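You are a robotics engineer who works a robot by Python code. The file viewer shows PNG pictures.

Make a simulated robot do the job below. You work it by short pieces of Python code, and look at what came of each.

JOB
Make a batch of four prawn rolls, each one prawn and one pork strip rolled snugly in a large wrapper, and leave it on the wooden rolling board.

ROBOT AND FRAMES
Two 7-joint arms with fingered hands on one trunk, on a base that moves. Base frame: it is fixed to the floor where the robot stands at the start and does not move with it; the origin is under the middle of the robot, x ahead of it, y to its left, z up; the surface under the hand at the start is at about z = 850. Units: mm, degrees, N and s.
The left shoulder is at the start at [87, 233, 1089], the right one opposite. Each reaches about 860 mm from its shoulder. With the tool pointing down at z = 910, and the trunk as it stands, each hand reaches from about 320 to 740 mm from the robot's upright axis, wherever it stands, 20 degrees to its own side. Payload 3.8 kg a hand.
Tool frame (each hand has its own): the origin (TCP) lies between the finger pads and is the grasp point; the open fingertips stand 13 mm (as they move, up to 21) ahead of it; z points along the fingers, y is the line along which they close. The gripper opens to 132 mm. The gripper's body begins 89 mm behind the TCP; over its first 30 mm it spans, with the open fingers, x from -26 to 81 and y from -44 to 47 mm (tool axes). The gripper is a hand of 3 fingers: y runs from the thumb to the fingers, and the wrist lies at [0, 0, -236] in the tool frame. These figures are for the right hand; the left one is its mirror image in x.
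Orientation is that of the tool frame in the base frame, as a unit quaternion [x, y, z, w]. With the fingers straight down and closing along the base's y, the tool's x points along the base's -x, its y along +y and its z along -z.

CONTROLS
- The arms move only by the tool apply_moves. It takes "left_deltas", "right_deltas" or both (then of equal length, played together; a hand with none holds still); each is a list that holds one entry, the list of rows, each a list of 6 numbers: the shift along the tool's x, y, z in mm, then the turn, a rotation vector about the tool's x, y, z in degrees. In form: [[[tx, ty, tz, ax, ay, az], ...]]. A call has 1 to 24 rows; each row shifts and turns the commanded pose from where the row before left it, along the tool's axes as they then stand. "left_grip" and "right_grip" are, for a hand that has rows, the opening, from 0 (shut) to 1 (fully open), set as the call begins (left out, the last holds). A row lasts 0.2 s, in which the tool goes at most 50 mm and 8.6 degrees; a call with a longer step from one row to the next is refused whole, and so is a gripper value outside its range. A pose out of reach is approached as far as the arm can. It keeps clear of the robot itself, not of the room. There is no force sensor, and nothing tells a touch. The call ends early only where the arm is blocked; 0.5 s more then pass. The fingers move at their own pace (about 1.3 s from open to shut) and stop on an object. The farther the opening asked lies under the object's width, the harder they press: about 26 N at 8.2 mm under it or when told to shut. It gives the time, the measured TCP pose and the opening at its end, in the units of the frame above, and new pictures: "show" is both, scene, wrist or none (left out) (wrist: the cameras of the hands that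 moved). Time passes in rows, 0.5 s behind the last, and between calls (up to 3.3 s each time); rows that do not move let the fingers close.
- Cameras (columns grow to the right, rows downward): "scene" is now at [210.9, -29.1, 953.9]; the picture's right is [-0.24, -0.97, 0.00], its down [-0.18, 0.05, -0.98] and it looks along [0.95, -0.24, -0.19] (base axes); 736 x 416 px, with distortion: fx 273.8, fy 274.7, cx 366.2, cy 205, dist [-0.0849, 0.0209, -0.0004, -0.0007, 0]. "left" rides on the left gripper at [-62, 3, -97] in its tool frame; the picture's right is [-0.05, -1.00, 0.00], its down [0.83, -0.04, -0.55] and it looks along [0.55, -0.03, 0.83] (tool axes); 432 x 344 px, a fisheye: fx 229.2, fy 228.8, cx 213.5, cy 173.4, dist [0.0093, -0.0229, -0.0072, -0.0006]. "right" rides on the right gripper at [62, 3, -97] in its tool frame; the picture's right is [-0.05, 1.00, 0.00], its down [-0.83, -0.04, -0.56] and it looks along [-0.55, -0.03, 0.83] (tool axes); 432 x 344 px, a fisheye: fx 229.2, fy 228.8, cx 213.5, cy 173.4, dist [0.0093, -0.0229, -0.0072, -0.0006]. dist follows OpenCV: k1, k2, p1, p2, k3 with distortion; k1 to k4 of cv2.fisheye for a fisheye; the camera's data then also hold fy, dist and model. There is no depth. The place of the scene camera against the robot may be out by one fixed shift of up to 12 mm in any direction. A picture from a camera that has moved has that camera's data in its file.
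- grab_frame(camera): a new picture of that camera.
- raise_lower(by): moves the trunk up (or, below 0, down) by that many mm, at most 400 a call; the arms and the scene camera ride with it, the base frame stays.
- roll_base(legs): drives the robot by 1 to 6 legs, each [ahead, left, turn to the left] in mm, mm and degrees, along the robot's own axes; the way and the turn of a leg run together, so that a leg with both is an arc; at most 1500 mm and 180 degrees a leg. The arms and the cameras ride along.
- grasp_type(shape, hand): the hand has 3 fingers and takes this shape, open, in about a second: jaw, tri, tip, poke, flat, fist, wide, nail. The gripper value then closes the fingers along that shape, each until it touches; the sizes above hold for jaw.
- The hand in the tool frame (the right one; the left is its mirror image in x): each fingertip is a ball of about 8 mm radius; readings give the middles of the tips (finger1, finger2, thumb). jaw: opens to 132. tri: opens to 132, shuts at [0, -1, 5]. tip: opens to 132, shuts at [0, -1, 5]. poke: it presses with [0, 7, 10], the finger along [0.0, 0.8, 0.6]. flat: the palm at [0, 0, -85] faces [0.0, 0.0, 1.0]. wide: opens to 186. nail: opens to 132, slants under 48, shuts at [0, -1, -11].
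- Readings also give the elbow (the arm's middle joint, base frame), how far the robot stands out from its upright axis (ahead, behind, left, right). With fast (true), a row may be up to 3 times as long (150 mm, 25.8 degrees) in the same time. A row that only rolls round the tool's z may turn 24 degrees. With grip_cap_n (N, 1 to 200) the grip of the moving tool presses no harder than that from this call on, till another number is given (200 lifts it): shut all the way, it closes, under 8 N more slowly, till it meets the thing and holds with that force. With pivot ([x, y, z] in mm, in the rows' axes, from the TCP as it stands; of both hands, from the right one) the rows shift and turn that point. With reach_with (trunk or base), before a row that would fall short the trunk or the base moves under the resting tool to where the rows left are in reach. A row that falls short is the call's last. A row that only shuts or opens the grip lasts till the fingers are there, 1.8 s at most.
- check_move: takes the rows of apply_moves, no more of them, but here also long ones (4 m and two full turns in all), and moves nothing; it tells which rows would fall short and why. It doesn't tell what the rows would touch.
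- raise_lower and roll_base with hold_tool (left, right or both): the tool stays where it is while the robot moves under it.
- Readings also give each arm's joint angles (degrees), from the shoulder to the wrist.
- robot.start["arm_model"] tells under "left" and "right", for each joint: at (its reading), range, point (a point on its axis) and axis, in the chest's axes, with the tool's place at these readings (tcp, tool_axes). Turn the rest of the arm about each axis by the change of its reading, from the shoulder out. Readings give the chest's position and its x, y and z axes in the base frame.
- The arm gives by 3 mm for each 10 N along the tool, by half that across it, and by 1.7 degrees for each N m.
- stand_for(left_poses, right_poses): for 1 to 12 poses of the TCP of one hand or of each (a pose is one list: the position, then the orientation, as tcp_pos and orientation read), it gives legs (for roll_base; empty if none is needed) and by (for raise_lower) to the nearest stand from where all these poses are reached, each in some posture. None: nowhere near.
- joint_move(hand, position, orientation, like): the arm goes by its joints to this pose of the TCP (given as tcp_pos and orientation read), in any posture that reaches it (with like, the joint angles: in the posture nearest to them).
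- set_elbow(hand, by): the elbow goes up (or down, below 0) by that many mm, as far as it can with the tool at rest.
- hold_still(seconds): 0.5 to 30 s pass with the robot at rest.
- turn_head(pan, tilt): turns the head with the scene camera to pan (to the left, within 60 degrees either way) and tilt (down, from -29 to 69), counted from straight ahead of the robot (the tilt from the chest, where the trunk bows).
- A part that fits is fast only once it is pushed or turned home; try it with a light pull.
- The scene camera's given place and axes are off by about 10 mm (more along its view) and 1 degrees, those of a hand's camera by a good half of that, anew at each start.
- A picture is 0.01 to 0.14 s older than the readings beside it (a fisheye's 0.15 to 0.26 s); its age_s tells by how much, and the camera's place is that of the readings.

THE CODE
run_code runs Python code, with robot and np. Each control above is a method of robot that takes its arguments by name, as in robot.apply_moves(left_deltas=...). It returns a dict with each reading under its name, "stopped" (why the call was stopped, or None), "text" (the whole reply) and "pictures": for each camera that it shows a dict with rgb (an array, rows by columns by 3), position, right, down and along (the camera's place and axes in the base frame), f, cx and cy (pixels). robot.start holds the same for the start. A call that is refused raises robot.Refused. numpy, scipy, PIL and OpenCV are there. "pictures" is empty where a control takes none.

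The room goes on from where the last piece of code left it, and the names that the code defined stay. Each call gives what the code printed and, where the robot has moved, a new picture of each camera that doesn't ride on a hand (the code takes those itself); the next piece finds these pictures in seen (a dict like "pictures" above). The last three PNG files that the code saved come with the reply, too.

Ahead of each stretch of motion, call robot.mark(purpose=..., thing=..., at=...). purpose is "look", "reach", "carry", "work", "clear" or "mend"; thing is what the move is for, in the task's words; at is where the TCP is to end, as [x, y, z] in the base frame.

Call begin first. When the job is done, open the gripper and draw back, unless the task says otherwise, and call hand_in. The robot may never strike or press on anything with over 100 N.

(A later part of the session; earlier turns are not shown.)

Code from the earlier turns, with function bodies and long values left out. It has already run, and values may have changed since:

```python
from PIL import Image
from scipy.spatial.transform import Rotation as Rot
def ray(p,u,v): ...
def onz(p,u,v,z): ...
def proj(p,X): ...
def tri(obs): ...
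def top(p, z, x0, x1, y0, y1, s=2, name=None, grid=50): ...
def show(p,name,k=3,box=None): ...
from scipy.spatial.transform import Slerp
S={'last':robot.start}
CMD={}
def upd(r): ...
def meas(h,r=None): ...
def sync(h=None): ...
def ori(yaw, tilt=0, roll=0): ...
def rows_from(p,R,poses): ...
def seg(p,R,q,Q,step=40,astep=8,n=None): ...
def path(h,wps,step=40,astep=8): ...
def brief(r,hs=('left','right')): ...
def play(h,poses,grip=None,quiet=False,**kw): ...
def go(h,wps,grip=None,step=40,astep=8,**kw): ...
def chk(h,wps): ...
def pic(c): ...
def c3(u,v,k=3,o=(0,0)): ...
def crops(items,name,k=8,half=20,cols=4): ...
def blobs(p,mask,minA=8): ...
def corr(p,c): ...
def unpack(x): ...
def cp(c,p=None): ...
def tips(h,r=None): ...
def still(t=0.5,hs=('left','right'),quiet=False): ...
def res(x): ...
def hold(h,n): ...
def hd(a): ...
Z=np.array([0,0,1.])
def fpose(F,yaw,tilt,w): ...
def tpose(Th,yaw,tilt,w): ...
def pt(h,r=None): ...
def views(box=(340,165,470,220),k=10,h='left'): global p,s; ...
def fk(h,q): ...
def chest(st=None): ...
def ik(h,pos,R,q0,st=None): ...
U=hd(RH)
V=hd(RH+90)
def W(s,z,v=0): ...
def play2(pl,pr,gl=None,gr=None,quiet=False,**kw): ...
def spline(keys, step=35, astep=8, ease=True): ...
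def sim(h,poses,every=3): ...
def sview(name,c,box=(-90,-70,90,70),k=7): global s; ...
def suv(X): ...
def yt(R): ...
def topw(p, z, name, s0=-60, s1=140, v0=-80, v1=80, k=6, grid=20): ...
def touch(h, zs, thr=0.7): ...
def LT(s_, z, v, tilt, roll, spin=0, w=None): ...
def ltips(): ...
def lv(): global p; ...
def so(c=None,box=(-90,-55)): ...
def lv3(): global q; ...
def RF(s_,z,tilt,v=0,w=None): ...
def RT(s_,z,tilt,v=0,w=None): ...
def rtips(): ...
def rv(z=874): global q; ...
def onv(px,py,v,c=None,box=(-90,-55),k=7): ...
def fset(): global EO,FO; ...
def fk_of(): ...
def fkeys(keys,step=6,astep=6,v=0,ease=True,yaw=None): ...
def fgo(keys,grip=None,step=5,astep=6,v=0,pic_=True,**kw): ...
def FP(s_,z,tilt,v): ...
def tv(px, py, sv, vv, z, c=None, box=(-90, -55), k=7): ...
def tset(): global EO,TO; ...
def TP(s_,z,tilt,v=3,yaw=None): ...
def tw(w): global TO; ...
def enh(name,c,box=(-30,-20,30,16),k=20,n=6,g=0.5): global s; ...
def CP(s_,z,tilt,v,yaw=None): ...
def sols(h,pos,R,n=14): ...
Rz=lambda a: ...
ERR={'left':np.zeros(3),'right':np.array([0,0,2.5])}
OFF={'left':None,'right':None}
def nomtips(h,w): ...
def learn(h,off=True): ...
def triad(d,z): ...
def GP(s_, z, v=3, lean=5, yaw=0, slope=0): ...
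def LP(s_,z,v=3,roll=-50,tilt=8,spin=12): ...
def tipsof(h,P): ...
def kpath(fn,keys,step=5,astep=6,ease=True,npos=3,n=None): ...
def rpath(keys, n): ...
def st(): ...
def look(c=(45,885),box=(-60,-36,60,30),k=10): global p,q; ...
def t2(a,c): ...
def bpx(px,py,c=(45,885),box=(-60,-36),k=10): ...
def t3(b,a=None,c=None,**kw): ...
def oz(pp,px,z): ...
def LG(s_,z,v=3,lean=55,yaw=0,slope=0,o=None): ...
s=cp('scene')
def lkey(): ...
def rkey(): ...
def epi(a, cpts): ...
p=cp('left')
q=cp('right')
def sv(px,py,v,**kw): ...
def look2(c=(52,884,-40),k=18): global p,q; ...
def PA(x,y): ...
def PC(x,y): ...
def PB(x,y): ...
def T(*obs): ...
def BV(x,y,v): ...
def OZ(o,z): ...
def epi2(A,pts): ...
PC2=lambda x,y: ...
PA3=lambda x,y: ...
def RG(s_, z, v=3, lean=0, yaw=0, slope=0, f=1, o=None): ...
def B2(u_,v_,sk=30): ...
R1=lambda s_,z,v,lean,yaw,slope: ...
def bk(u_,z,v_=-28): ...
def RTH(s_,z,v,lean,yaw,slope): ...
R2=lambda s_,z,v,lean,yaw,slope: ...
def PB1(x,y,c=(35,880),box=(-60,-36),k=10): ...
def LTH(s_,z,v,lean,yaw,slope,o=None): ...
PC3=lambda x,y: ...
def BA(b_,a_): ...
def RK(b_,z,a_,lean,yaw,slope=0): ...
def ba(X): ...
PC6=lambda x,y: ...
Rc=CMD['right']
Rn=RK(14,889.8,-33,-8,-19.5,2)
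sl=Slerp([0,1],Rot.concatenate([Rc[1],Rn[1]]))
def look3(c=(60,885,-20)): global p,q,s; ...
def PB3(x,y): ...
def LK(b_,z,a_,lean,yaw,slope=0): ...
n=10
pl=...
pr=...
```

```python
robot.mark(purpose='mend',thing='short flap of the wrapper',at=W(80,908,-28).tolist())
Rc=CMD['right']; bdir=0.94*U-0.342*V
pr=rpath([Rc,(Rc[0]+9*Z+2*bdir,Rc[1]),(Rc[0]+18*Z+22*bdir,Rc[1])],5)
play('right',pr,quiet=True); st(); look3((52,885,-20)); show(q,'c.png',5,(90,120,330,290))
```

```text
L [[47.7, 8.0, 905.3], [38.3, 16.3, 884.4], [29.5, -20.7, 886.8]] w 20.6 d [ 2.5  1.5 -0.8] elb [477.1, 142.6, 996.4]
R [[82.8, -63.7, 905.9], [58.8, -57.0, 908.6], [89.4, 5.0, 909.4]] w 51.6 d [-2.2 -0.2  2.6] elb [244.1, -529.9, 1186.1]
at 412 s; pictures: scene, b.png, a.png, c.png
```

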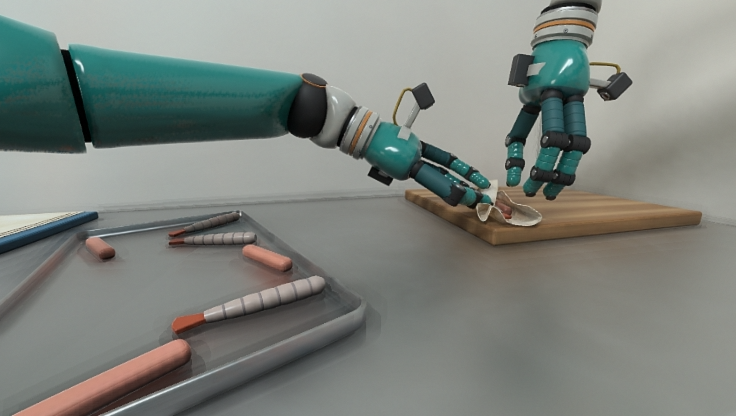

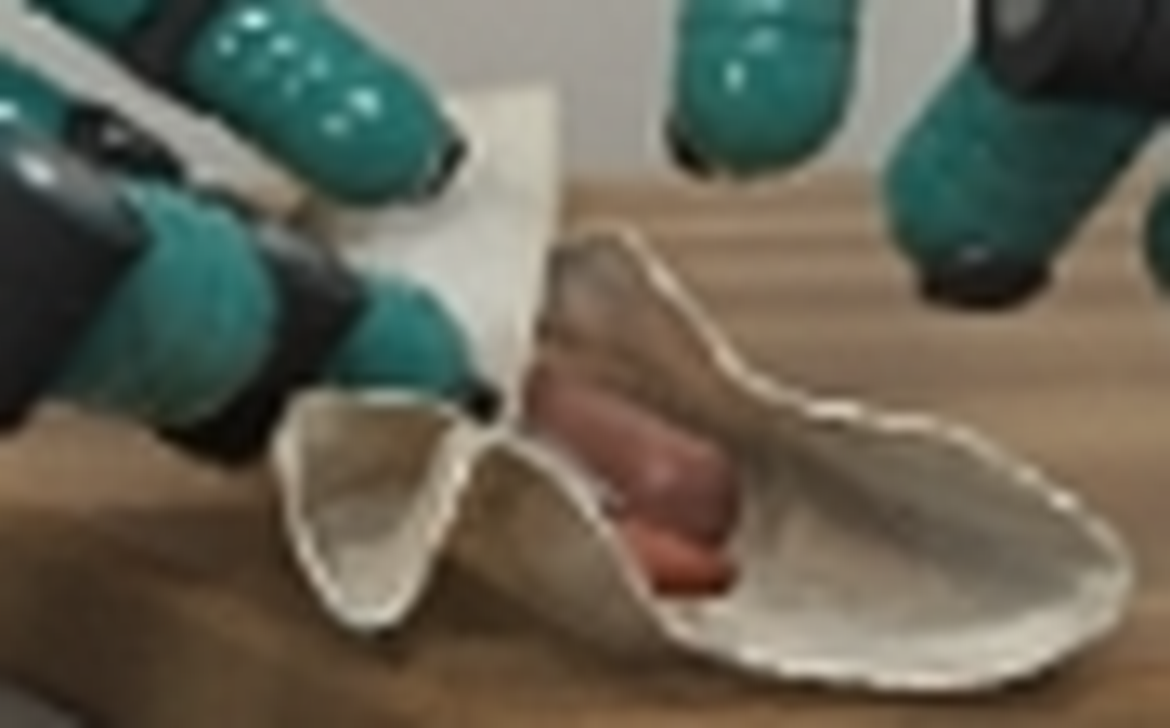

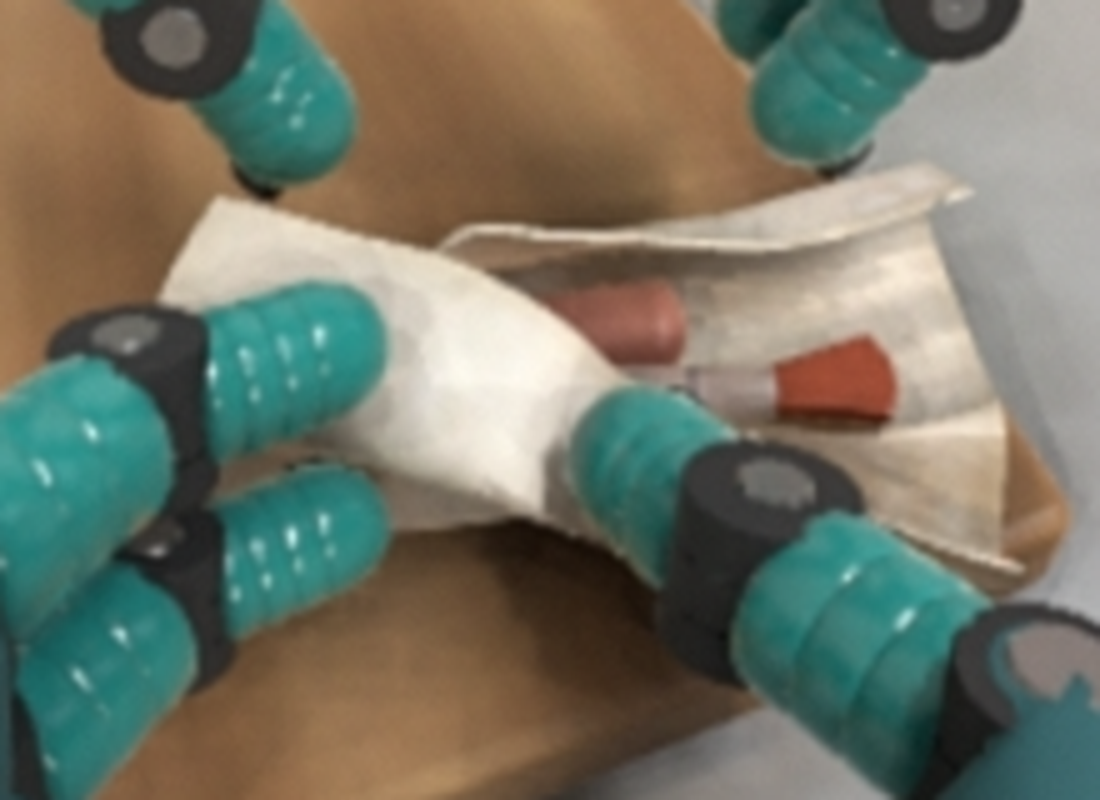

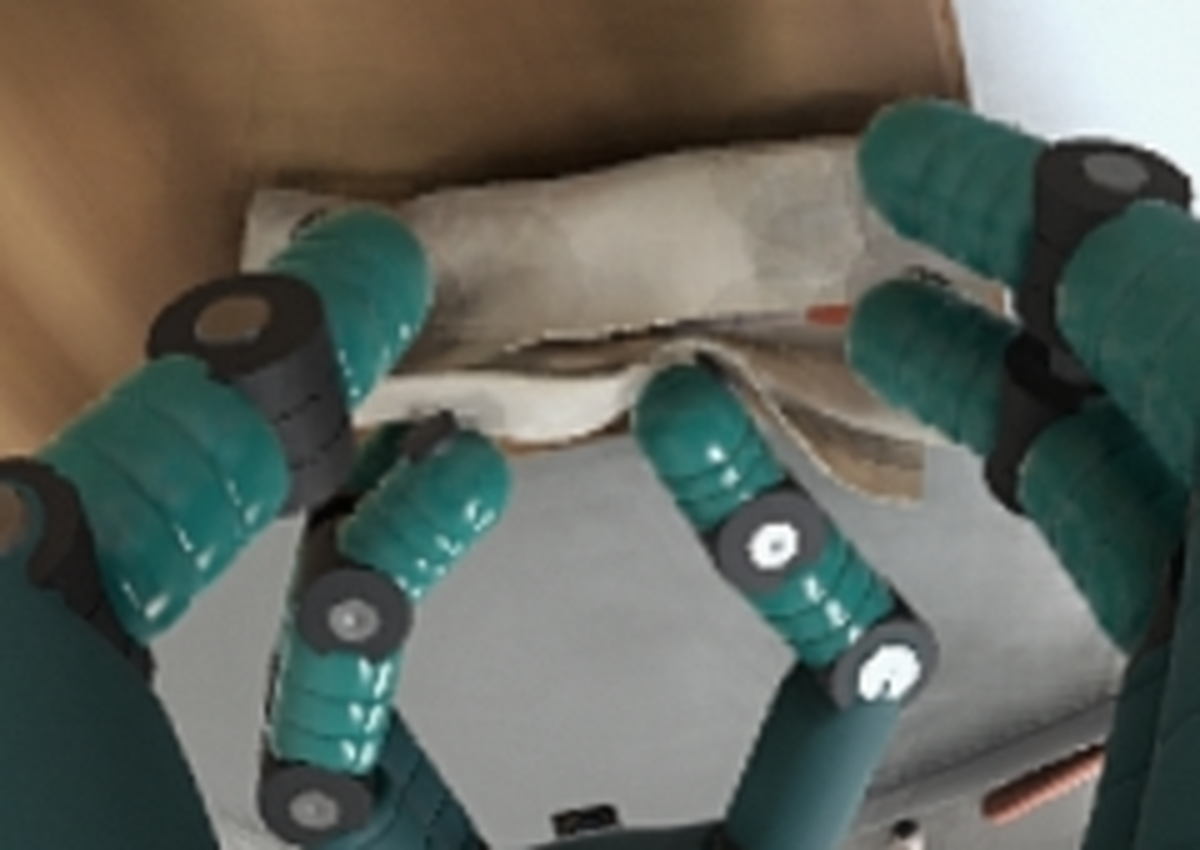

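```python
PC5=lambda x,y:(q,90+(x+.5)/5-.5,120+(y+.5)/5-.5)
print('pork near end',T(PA(680,322),PB3(690,492)),'fan end',T(PA(895,378),PB3(705,575)))
print('pork along',OZ(PA(560,330),875),OZ(PA(640,322),875),'prawn neck',OZ(PA(700,392),873.5),OZ(PA(775,386),872.5))
print('loop rear',[OZ(PC5(*a_),875) for a_ in [(255,190),(440,188),(560,175),(700,148),(850,137)]])
print('flap corner',T(PA(972,192),PB3(820,410)),T(PA(925,165),PB3(950,425)))
for z in (888,892,896): print('edge',z,[OZ(PC5(*a_),z) for a_ in [(470,352),(600,328),(780,312)]],[OZ(PA(*a_),z) for a_ in [(470,230),(620,232),(770,245)]])
print('wall',[OZ(PA(*a_),875) for a_ in [(390,530),(520,518)]], 'crease',T(PA(1003,405),PB3(500,432)))
show(p,'a.png',3)
```

```text
pork near end (array([ 54.1, -31.4, 876.3]), np.float64(0.2)) fan end (array([ 36.4, -54.1, 874.6]), np.float64(1.5))
pork along [ 60.8 -16.6 875. ] [ 57.3 -26.8 875. ] prawn neck [ 44.3 -29.6 873.5] [ 41.6 -39.1 872.5]
loop rear [array([ 83.8,  29.5, 875. ]), array([ 75.4,   3.1, 875. ]), array([ 72.2, -13.9, 875. ]), array([ 70.7, -33.7, 875. ]), array([ 66.4, -53.9, 875. ])]
flap corner (array([ 40.6, -65.2, 893.7]), np.float64(3.0)) (array([ 51.5, -65.7, 890.9]), np.float64(1.3))
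edge 888 [array([ 55.4,   5.4, 888. ]), array([ 54.3, -14. , 888. ]), array([ 49.7, -38.8, 888. ])] [array([ 71.5,  -9.9, 888. ]), array([ 61.9, -27.2, 888. ]), array([ 51.4, -43.1, 888. ])]
edge 892 [array([ 59. ,   3.4, 892. ]), array([ 58. , -15.4, 892. ]), array([ 53.5, -39.3, 892. ])] [array([ 67.4,  -9.5, 892. ]), array([ 58.1, -26. , 892. ]), array([ 48. , -41.4, 892. ])]
edge 896 [array([ 62.6,   1.3, 896. ]), array([ 61.6, -16.8, 896. ]), array([ 57.3, -39.8, 896. ])] [array([ 63.3,  -9. , 896. ]), array([ 54.4, -24.9, 896. ]), array([ 44.7, -39.6, 896. ])]
wall [array([ 40.9,  13.4, 875. ]), array([ 35.6,  -2. , 875. ])] crease (array([ 16.8, -55. , 889.2]), np.float64(0.9))
at 412 s; pictures: a.png
```

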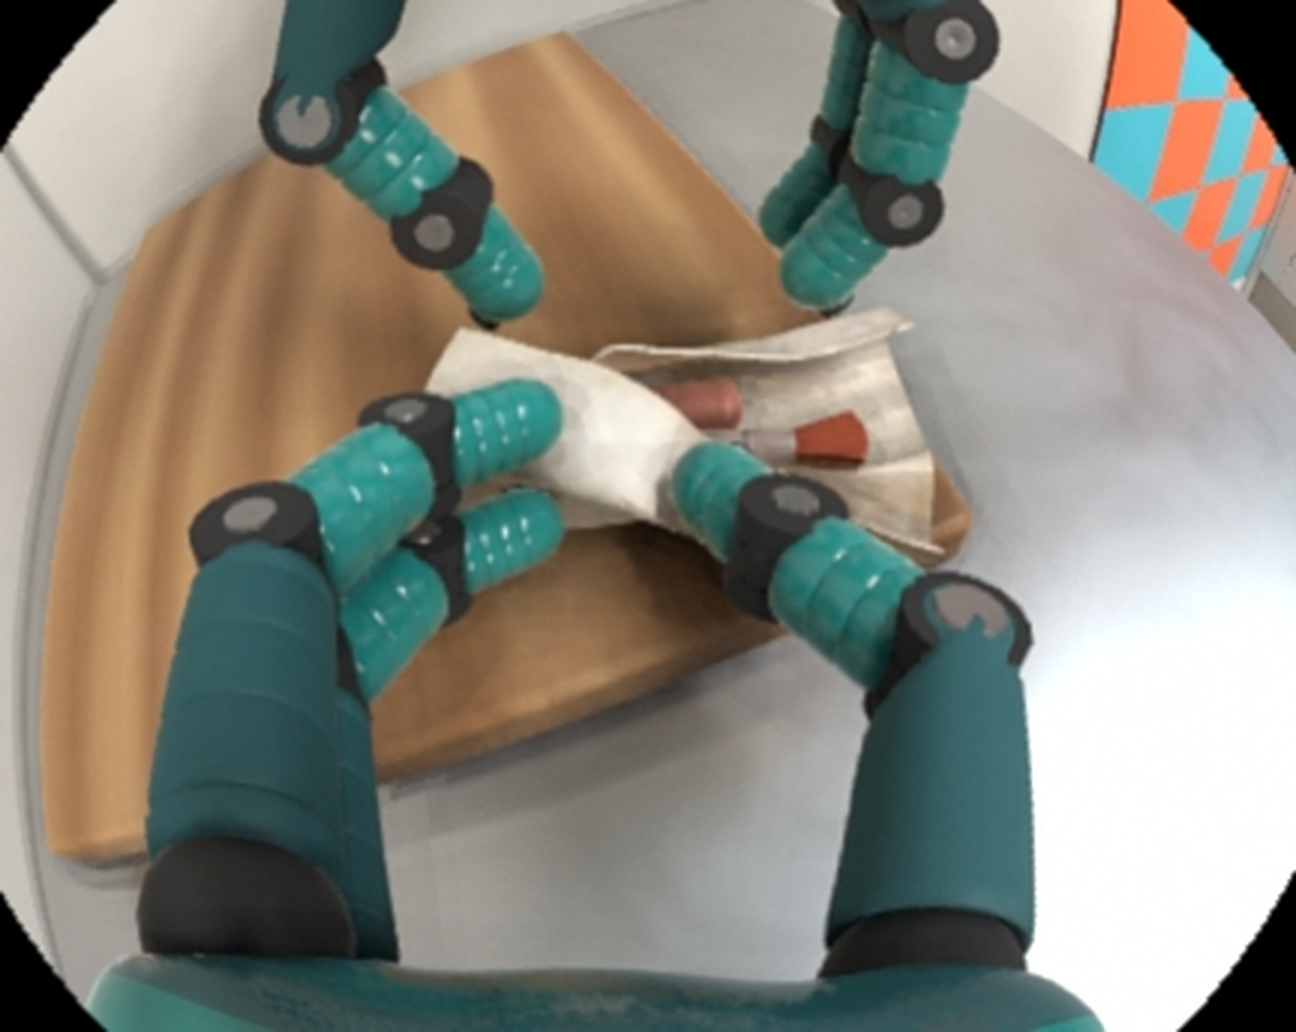

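```python
ERR['right']=np.array([-1.8,0.3,3.2]); OFF['right']=nomtips('right',22)
learn('left')
robot.mark(purpose='work',thing='short flap over the prawn and pork',at=W(53,891,-5).tolist())
pr=rpath([CMD['right'],RK(30,902,-20,-8,-12),RK(28,889,-18,-8,-9)],7)
kl=[ba(x) for x in tipsof('left',CMD['left'])]; print(kl,lkey())
pl=rpath([CMD['left'],LK(-44,886,-21,64,-17,-2)],7)
play2(pl,pr,gl=21/132,gr=22/132,quiet=True); st()
for h in ('left','right'): print([ba(suv(x)) for x in tips(h)],S['last'][h+'_fingertips'])
look3((52,885,-20)); show(q,'c.png',5,(90,120,330,290))
```

```text
[array([-20.9,  -7.6, 905.2]), array([-32.5,  -3. , 884.4]), array([-28.3, -40.9, 886.8])] [np.float64(33.87618532683001), np.float64(885.6129548233187), np.float64(-2.189208101895863), np.float64(63.5), np.float64(-13.649798953105234), np.float64(-3.5806471098698944)]
L [[34.9, 13.8, 904.7], [26.1, 23.1, 884.0], [14.9, -15.0, 886.2]] w 21.8 d [0.7 0.9 0.4] elb [475.7, 135.8, 997.1]
R [[109.6, -34.6, 885.8], [86.4, -38.8, 890.0], [93.5, 1.9, 889.7]] w 22.1 d [-1.9 -0.3  2.4] elb [251.1, -530.1, 1183.6]
[array([-35. ,  -6.5, 904.7]), array([-46.4,  -0.8, 884. ]), array([-43.9, -40.5, 886.2])] [[-11.8, 18.5, 5.8], [12.5, 18.1, 5.1], [-0.6, -19.5, 4.3]]
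[array([ 51.8, -26.6, 885.8]), array([ 31.4, -38.4, 890. ]), array([ 24.2,   2.3, 889.7])] [[11.8, 18.5, 5.6], [-12.1, 19.2, 4.8], [0.8, -20.0, 4.1]]
at 414 s; pictures: scene, b.png, a.png, c.png
```

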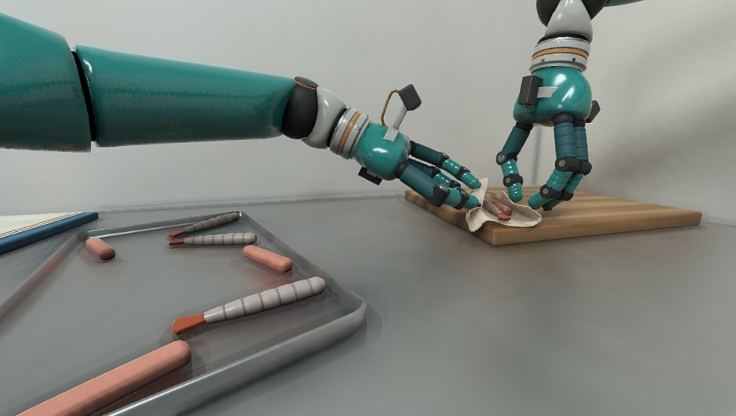

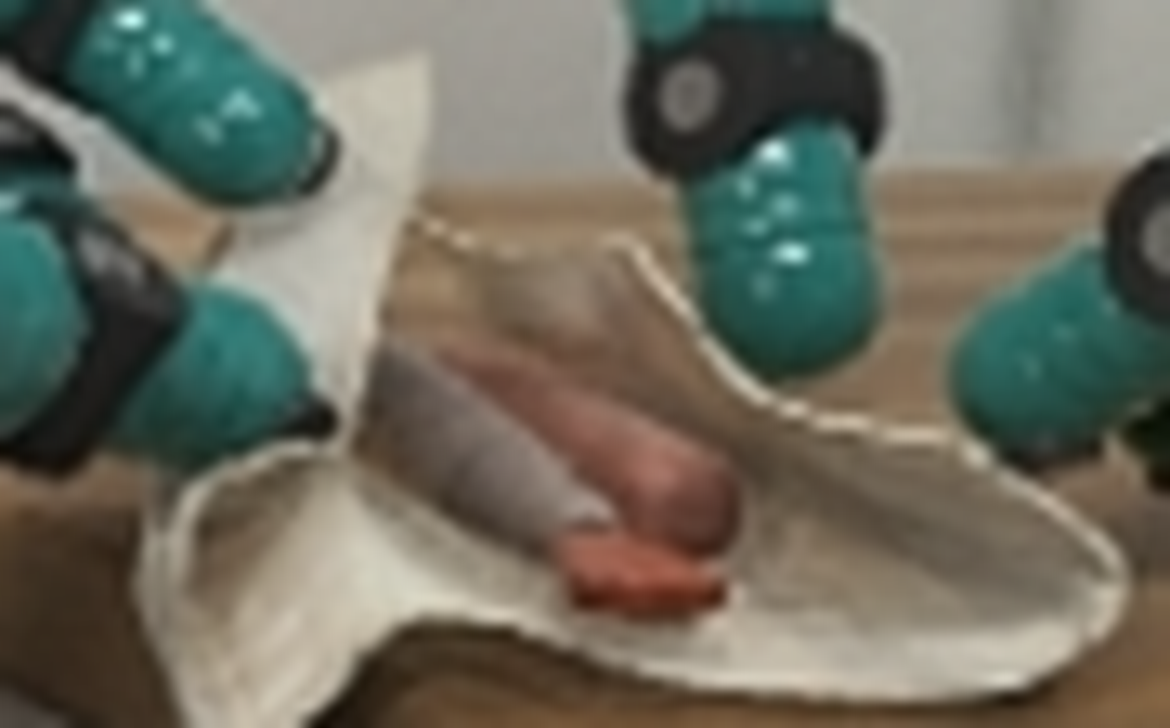

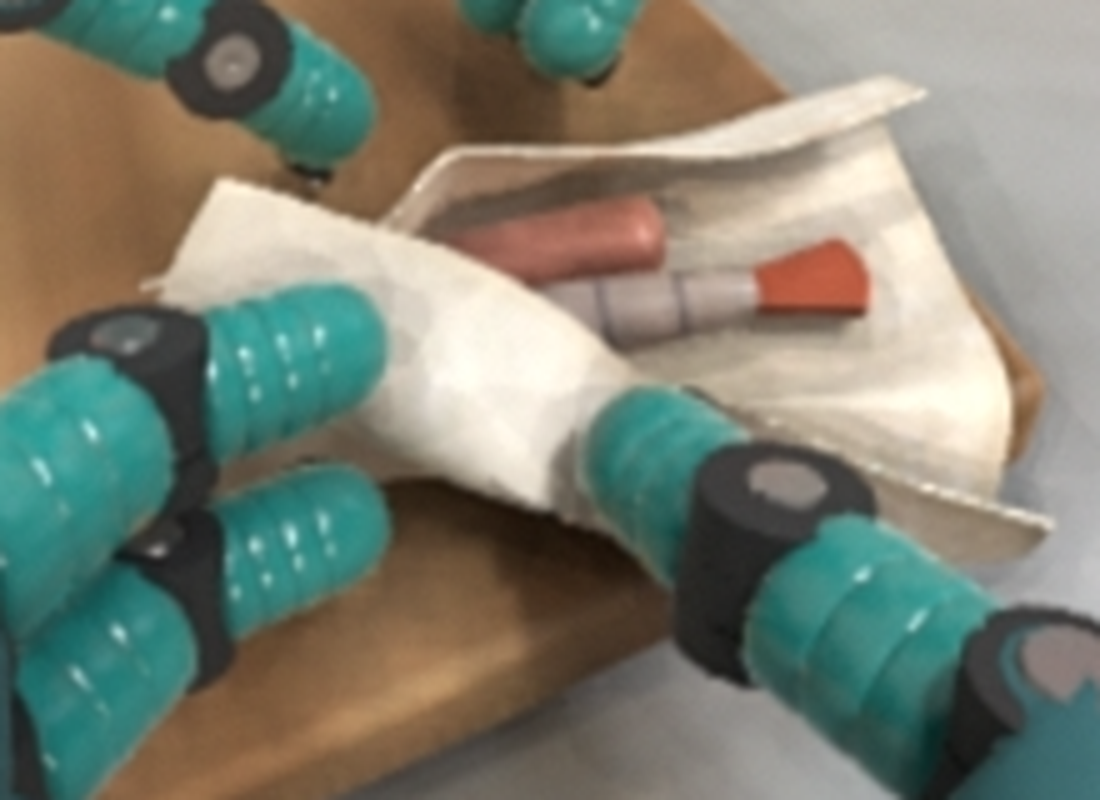

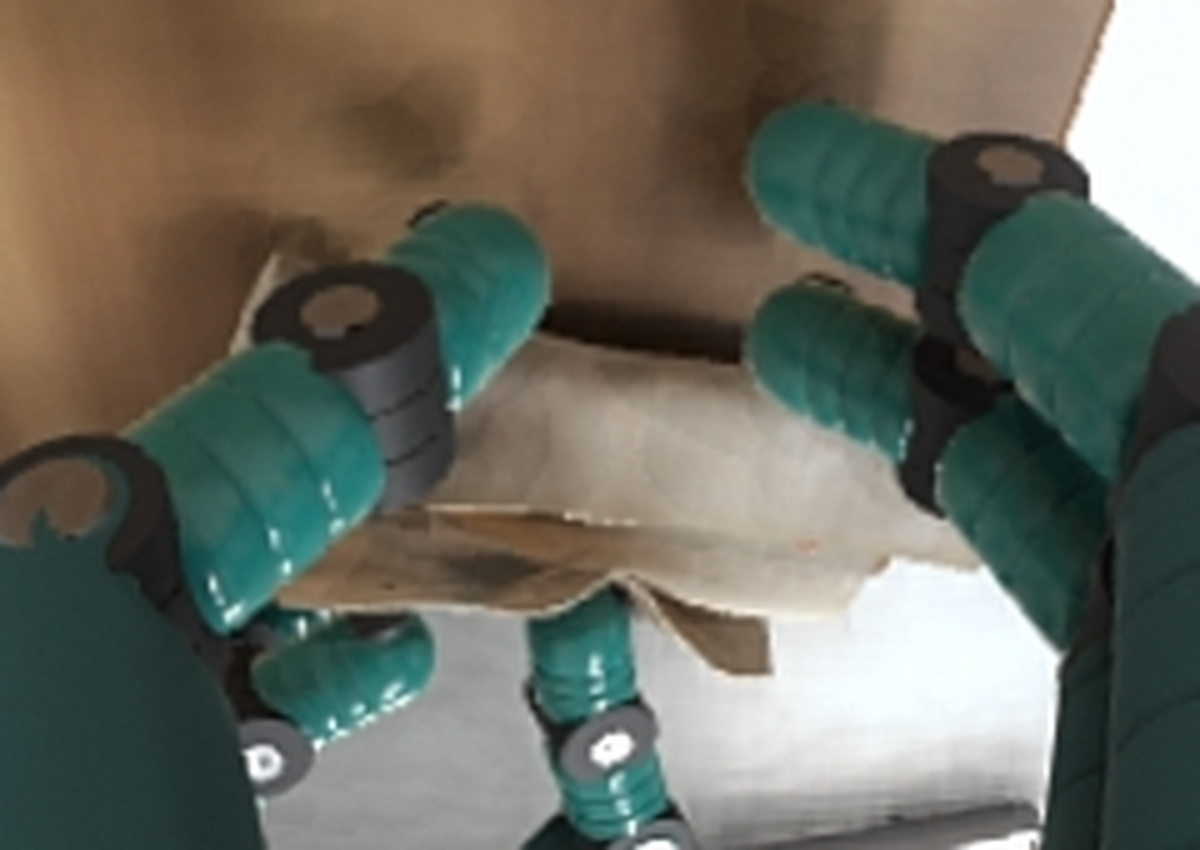

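```python
learn('right')
pr=kpath(RK,[[27.8,889.8,-18,-8,-10,0],[16,887.3,-18,-8,-9,0],[8,890,-18,-8,-11.5,0],[-0.5,891.3,-18,-8,-15.7,0],[-11.5,891.3,-18,-8,-21.4,0]],step=3)
print(len(pr))
play('right',pr,quiet=True); st()
for h in ('left','right'): print([ba(suv(x)) for x in tips(h)])
look3((48,885,-20)); show(q,'c.png',5,(90,120,330,290))
```

```text
15
L [[33.4, 14.3, 905.7], [24.6, 23.6, 885.0], [13.3, -13.3, 886.9]] w 21.3 d [-0.  -0.5 -0.6] elb [475.2, 141.1, 995.9]
R [[71.1, -25.5, 889.0], [47.7, -26.4, 891.7], [61.2, 11.9, 892.6]] w 21.0 d [-0.9  1.4  0.8] elb [276.6, -512.3, 1190.2]
[array([-36.5,  -6.6, 905.7]), array([-48. ,  -0.8, 885. ]), array([-46. , -39.4, 886.9])]
[array([ 12.5, -31.1, 889. ]), array([ -9.2, -40. , 891.7]), array([ -9.6,   0.7, 892.6])]
at 417 s; pictures: scene, b.png, a.png, c.png
```

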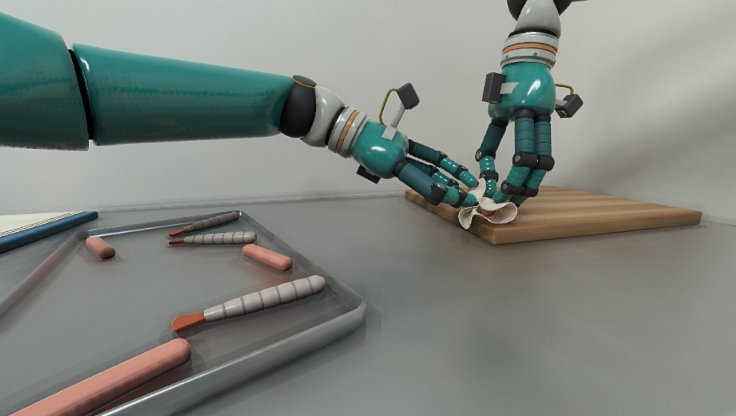

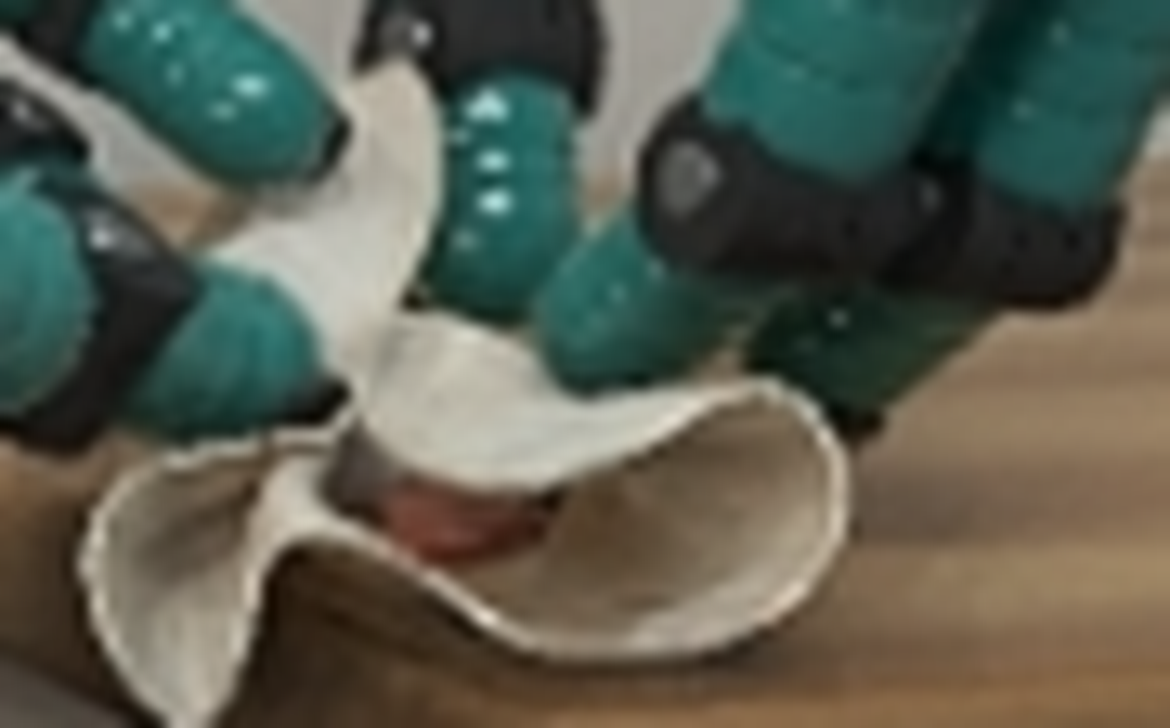

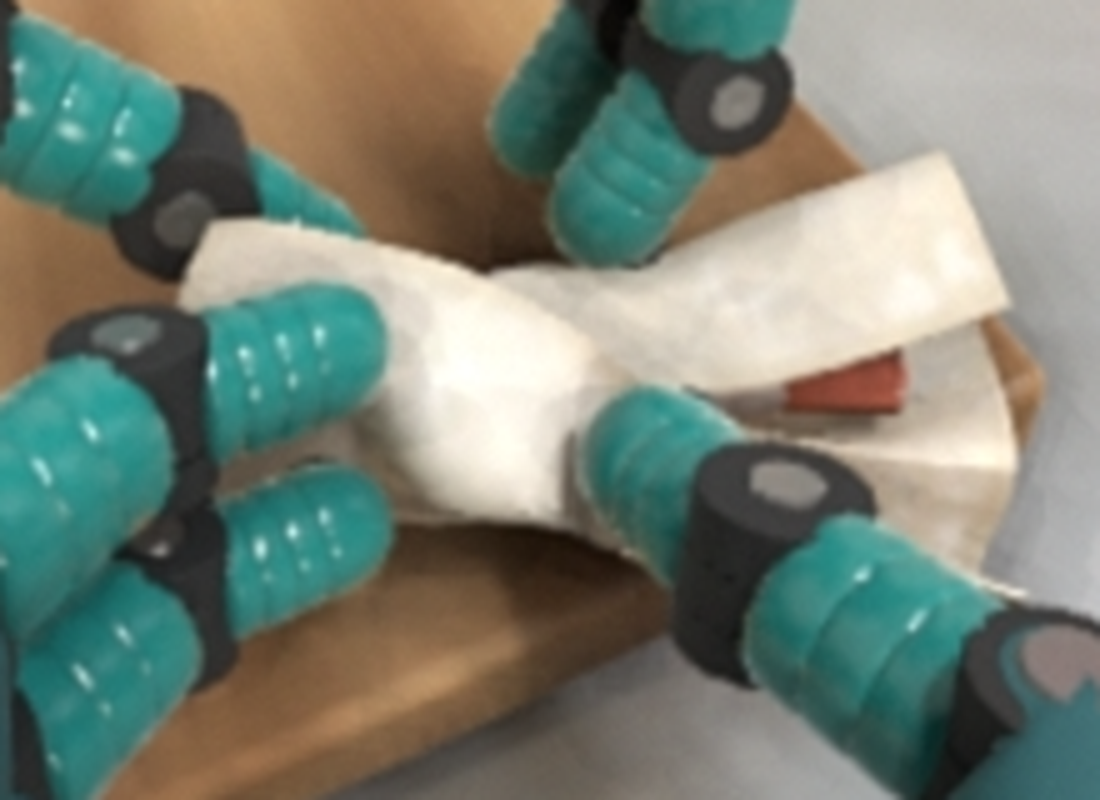

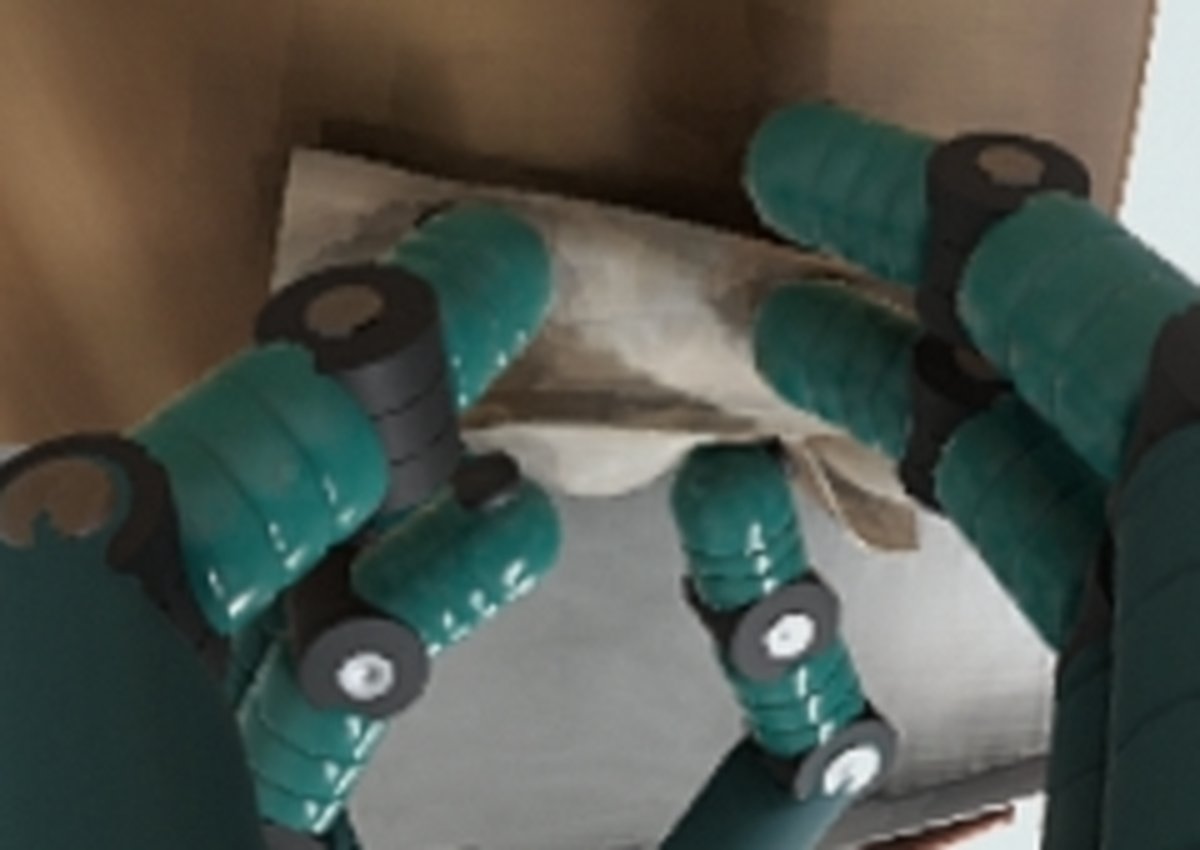

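```python
f_=lambda t:(ba(t[0]),t[1])
print('fan tip',f_(T(PA(903,380),PB3(450,535))),'neck',ba(OZ(PA(788,398),874)))
print('loop rear',[ba(OZ(PC5(*a_),875)) for a_ in [(295,150),(560,195),(700,225),(860,272)]])
for c_ in [(470,485),(560,487),(620,462),(700,415)]: print(c_,f_(T(PA(1010,303),PB3(*c_))))
print('edge low',f_(T(PA(720,392),PB3(365,410))))
print('tail crease',f_(T(PA(1017,467),PB3(305,525))),'tail corner',f_(T(PA(1025,595),PB3(90,540))),f_(T(PC5(918,548),PB3(100,520))))
print('tail far corner',f_(T(PA(212,222),PB3(390,65))))
print('wall',[ba(OZ(PA(*a_),875)) for a_ in [(400,524),(500,524)]])
show(p,'a.png',3);show(q,'c.png',3)
```

```text
fan tip (array([-33.9, -69.5, 877.3]), np.float64(0.5)) neck [-32.6 -55.  874. ]
loop rear [array([-10.3,  27. , 875. ]), array([ -8.7,  -5.8, 875. ]), array([ -8.7, -23.7, 875. ]), array([-10.7, -46.1, 875. ])]
(470, 485) (array([-34.1, -82.3, 886.1]), np.float64(2.2))
(560, 487) (array([-29.6, -83.8, 884.8]), np.float64(0.5))
(620, 462) (array([-27.3, -84.4, 885.6]), np.float64(2.9))
(700, 415) (array([-24.5, -85. , 887.6]), np.float64(6.4))
edge low (array([-35.8, -46. , 883. ]), np.float64(0.7))
tail crease (array([-49.1, -79.8, 879.8]), np.float64(1.3)) tail corner (array([-65.1, -76.9, 877.7]), np.float64(0.6)) (array([-63.1, -78.1, 879. ]), np.float64(1.3))
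tail far corner (array([-21.1,   8.7, 909. ]), np.float64(0.6))
wall [array([-44. ,  -4.7, 875. ]), array([-45.9, -17.3, 875. ])]
at 417 s; pictures: a.png, c.png
```

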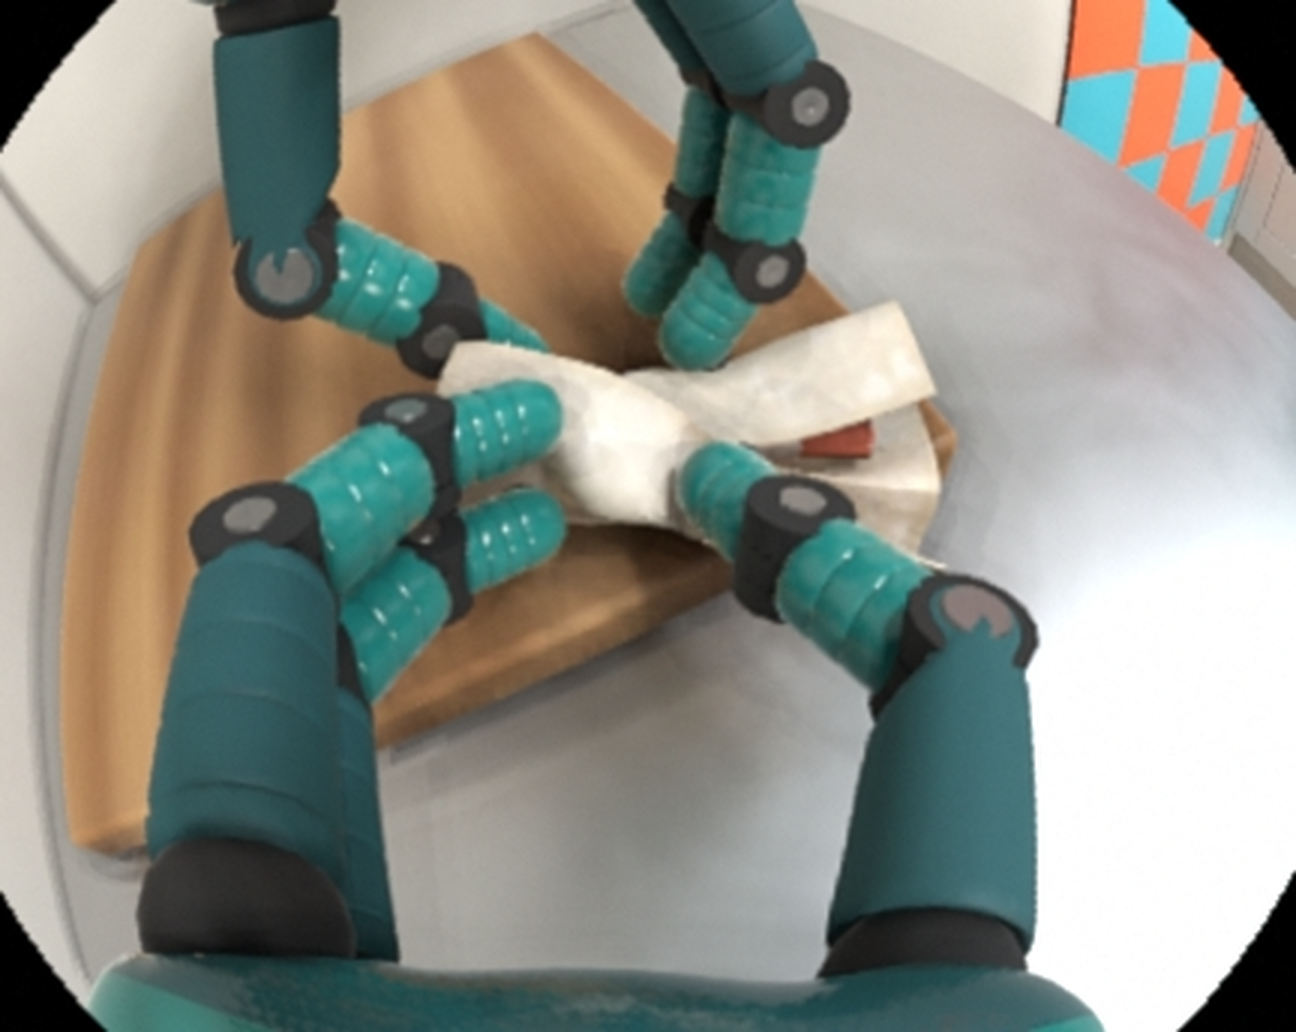

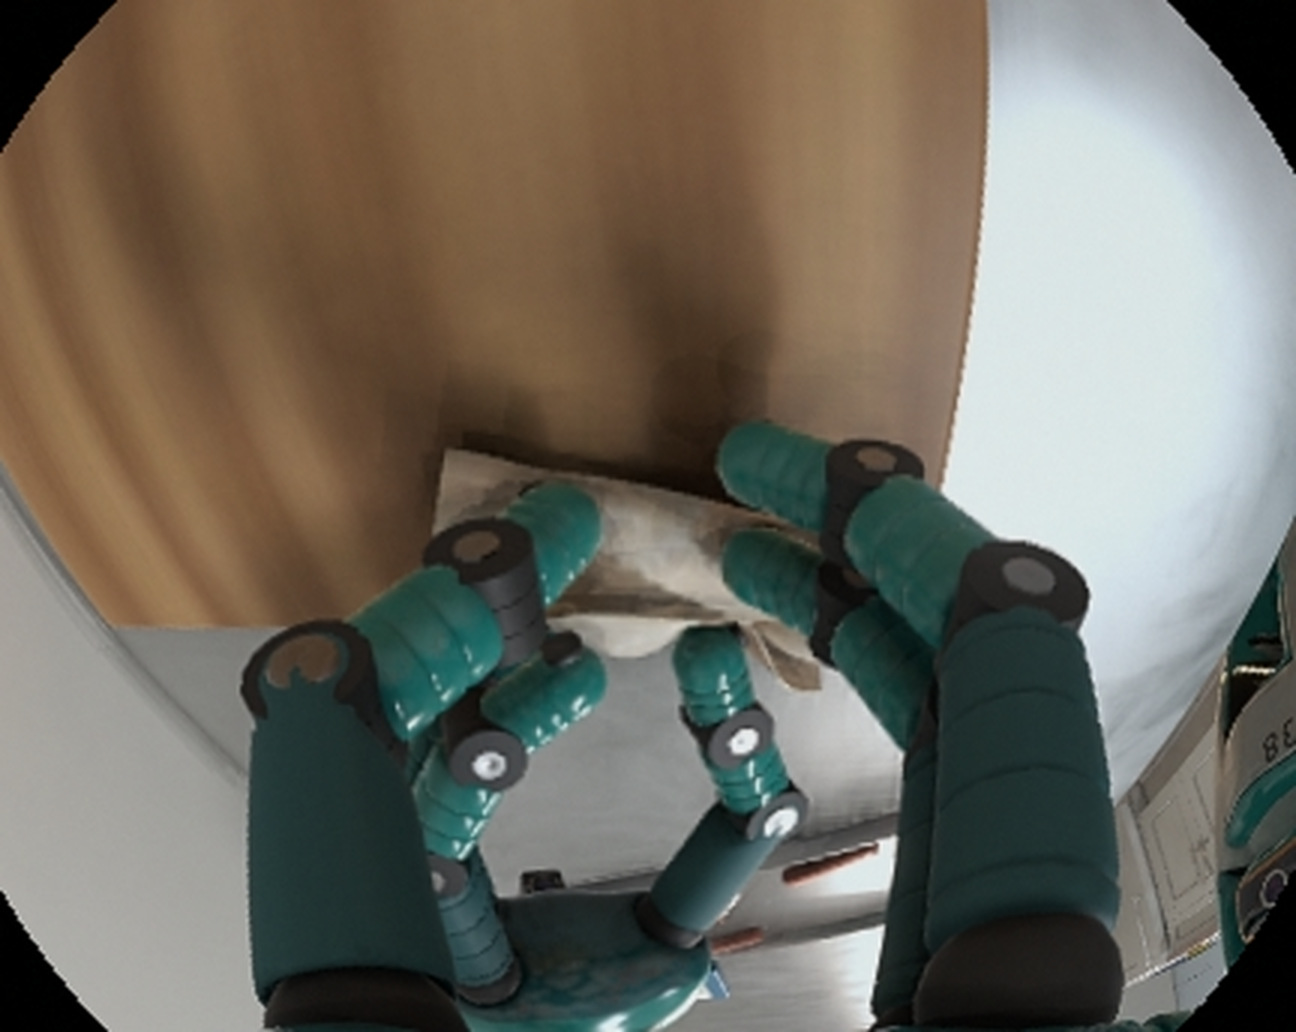

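```python
learn('left',off=False)
robot.mark(purpose='work',thing='long end of the wrapper over the flap',at=W(36,894,5).tolist())
pl=kpath(LK,[[-47,886,-20,64,-17.5,-2.5],[-50.5,892,-18.5,64,-18,-2.5],[-51,901,-16,64,-19,-2.5],[-43,902,-14.5,64,-20,-2.5],[-35,899,-14,64,-21,-2.5],[-30.5,894.5,-14,64,-22,-2.5]],step=3.2)
print(len(pl))
play('left',pl,quiet=True); st()
for h in ('left','right'): print([ba(suv(x)) for x in tips(h)])
look3((40,888,-20)); show(q,'c.png',5,(90,120,330,290))
```

```text
14
L [[51.2, 11.0, 914.2], [44.4, 22.0, 893.5], [30.3, -14.9, 896.0]] w 21.1 d [ 1.   0.1 -0.4] elb [460.2, 89.1, 1018.5]
R [[71.4, -24.5, 886.4], [48.1, -24.2, 890.7], [61.8, 14.2, 890.2]] w 21.4 d [-1.8  1.9  3.4] elb [277.3, -514.8, 1190.3]
[array([-18.7,  -3.6, 914.2]), array([-28.8,   4.4, 893.5]), array([-29.5, -35.1, 896. ])]
[array([ 12.4, -30.1, 886.4]), array([ -9.5, -37.7, 890.7]), array([ -9.8,   3. , 890.2])]
at 421 s; pictures: scene, b.png, a.png, c.png
```

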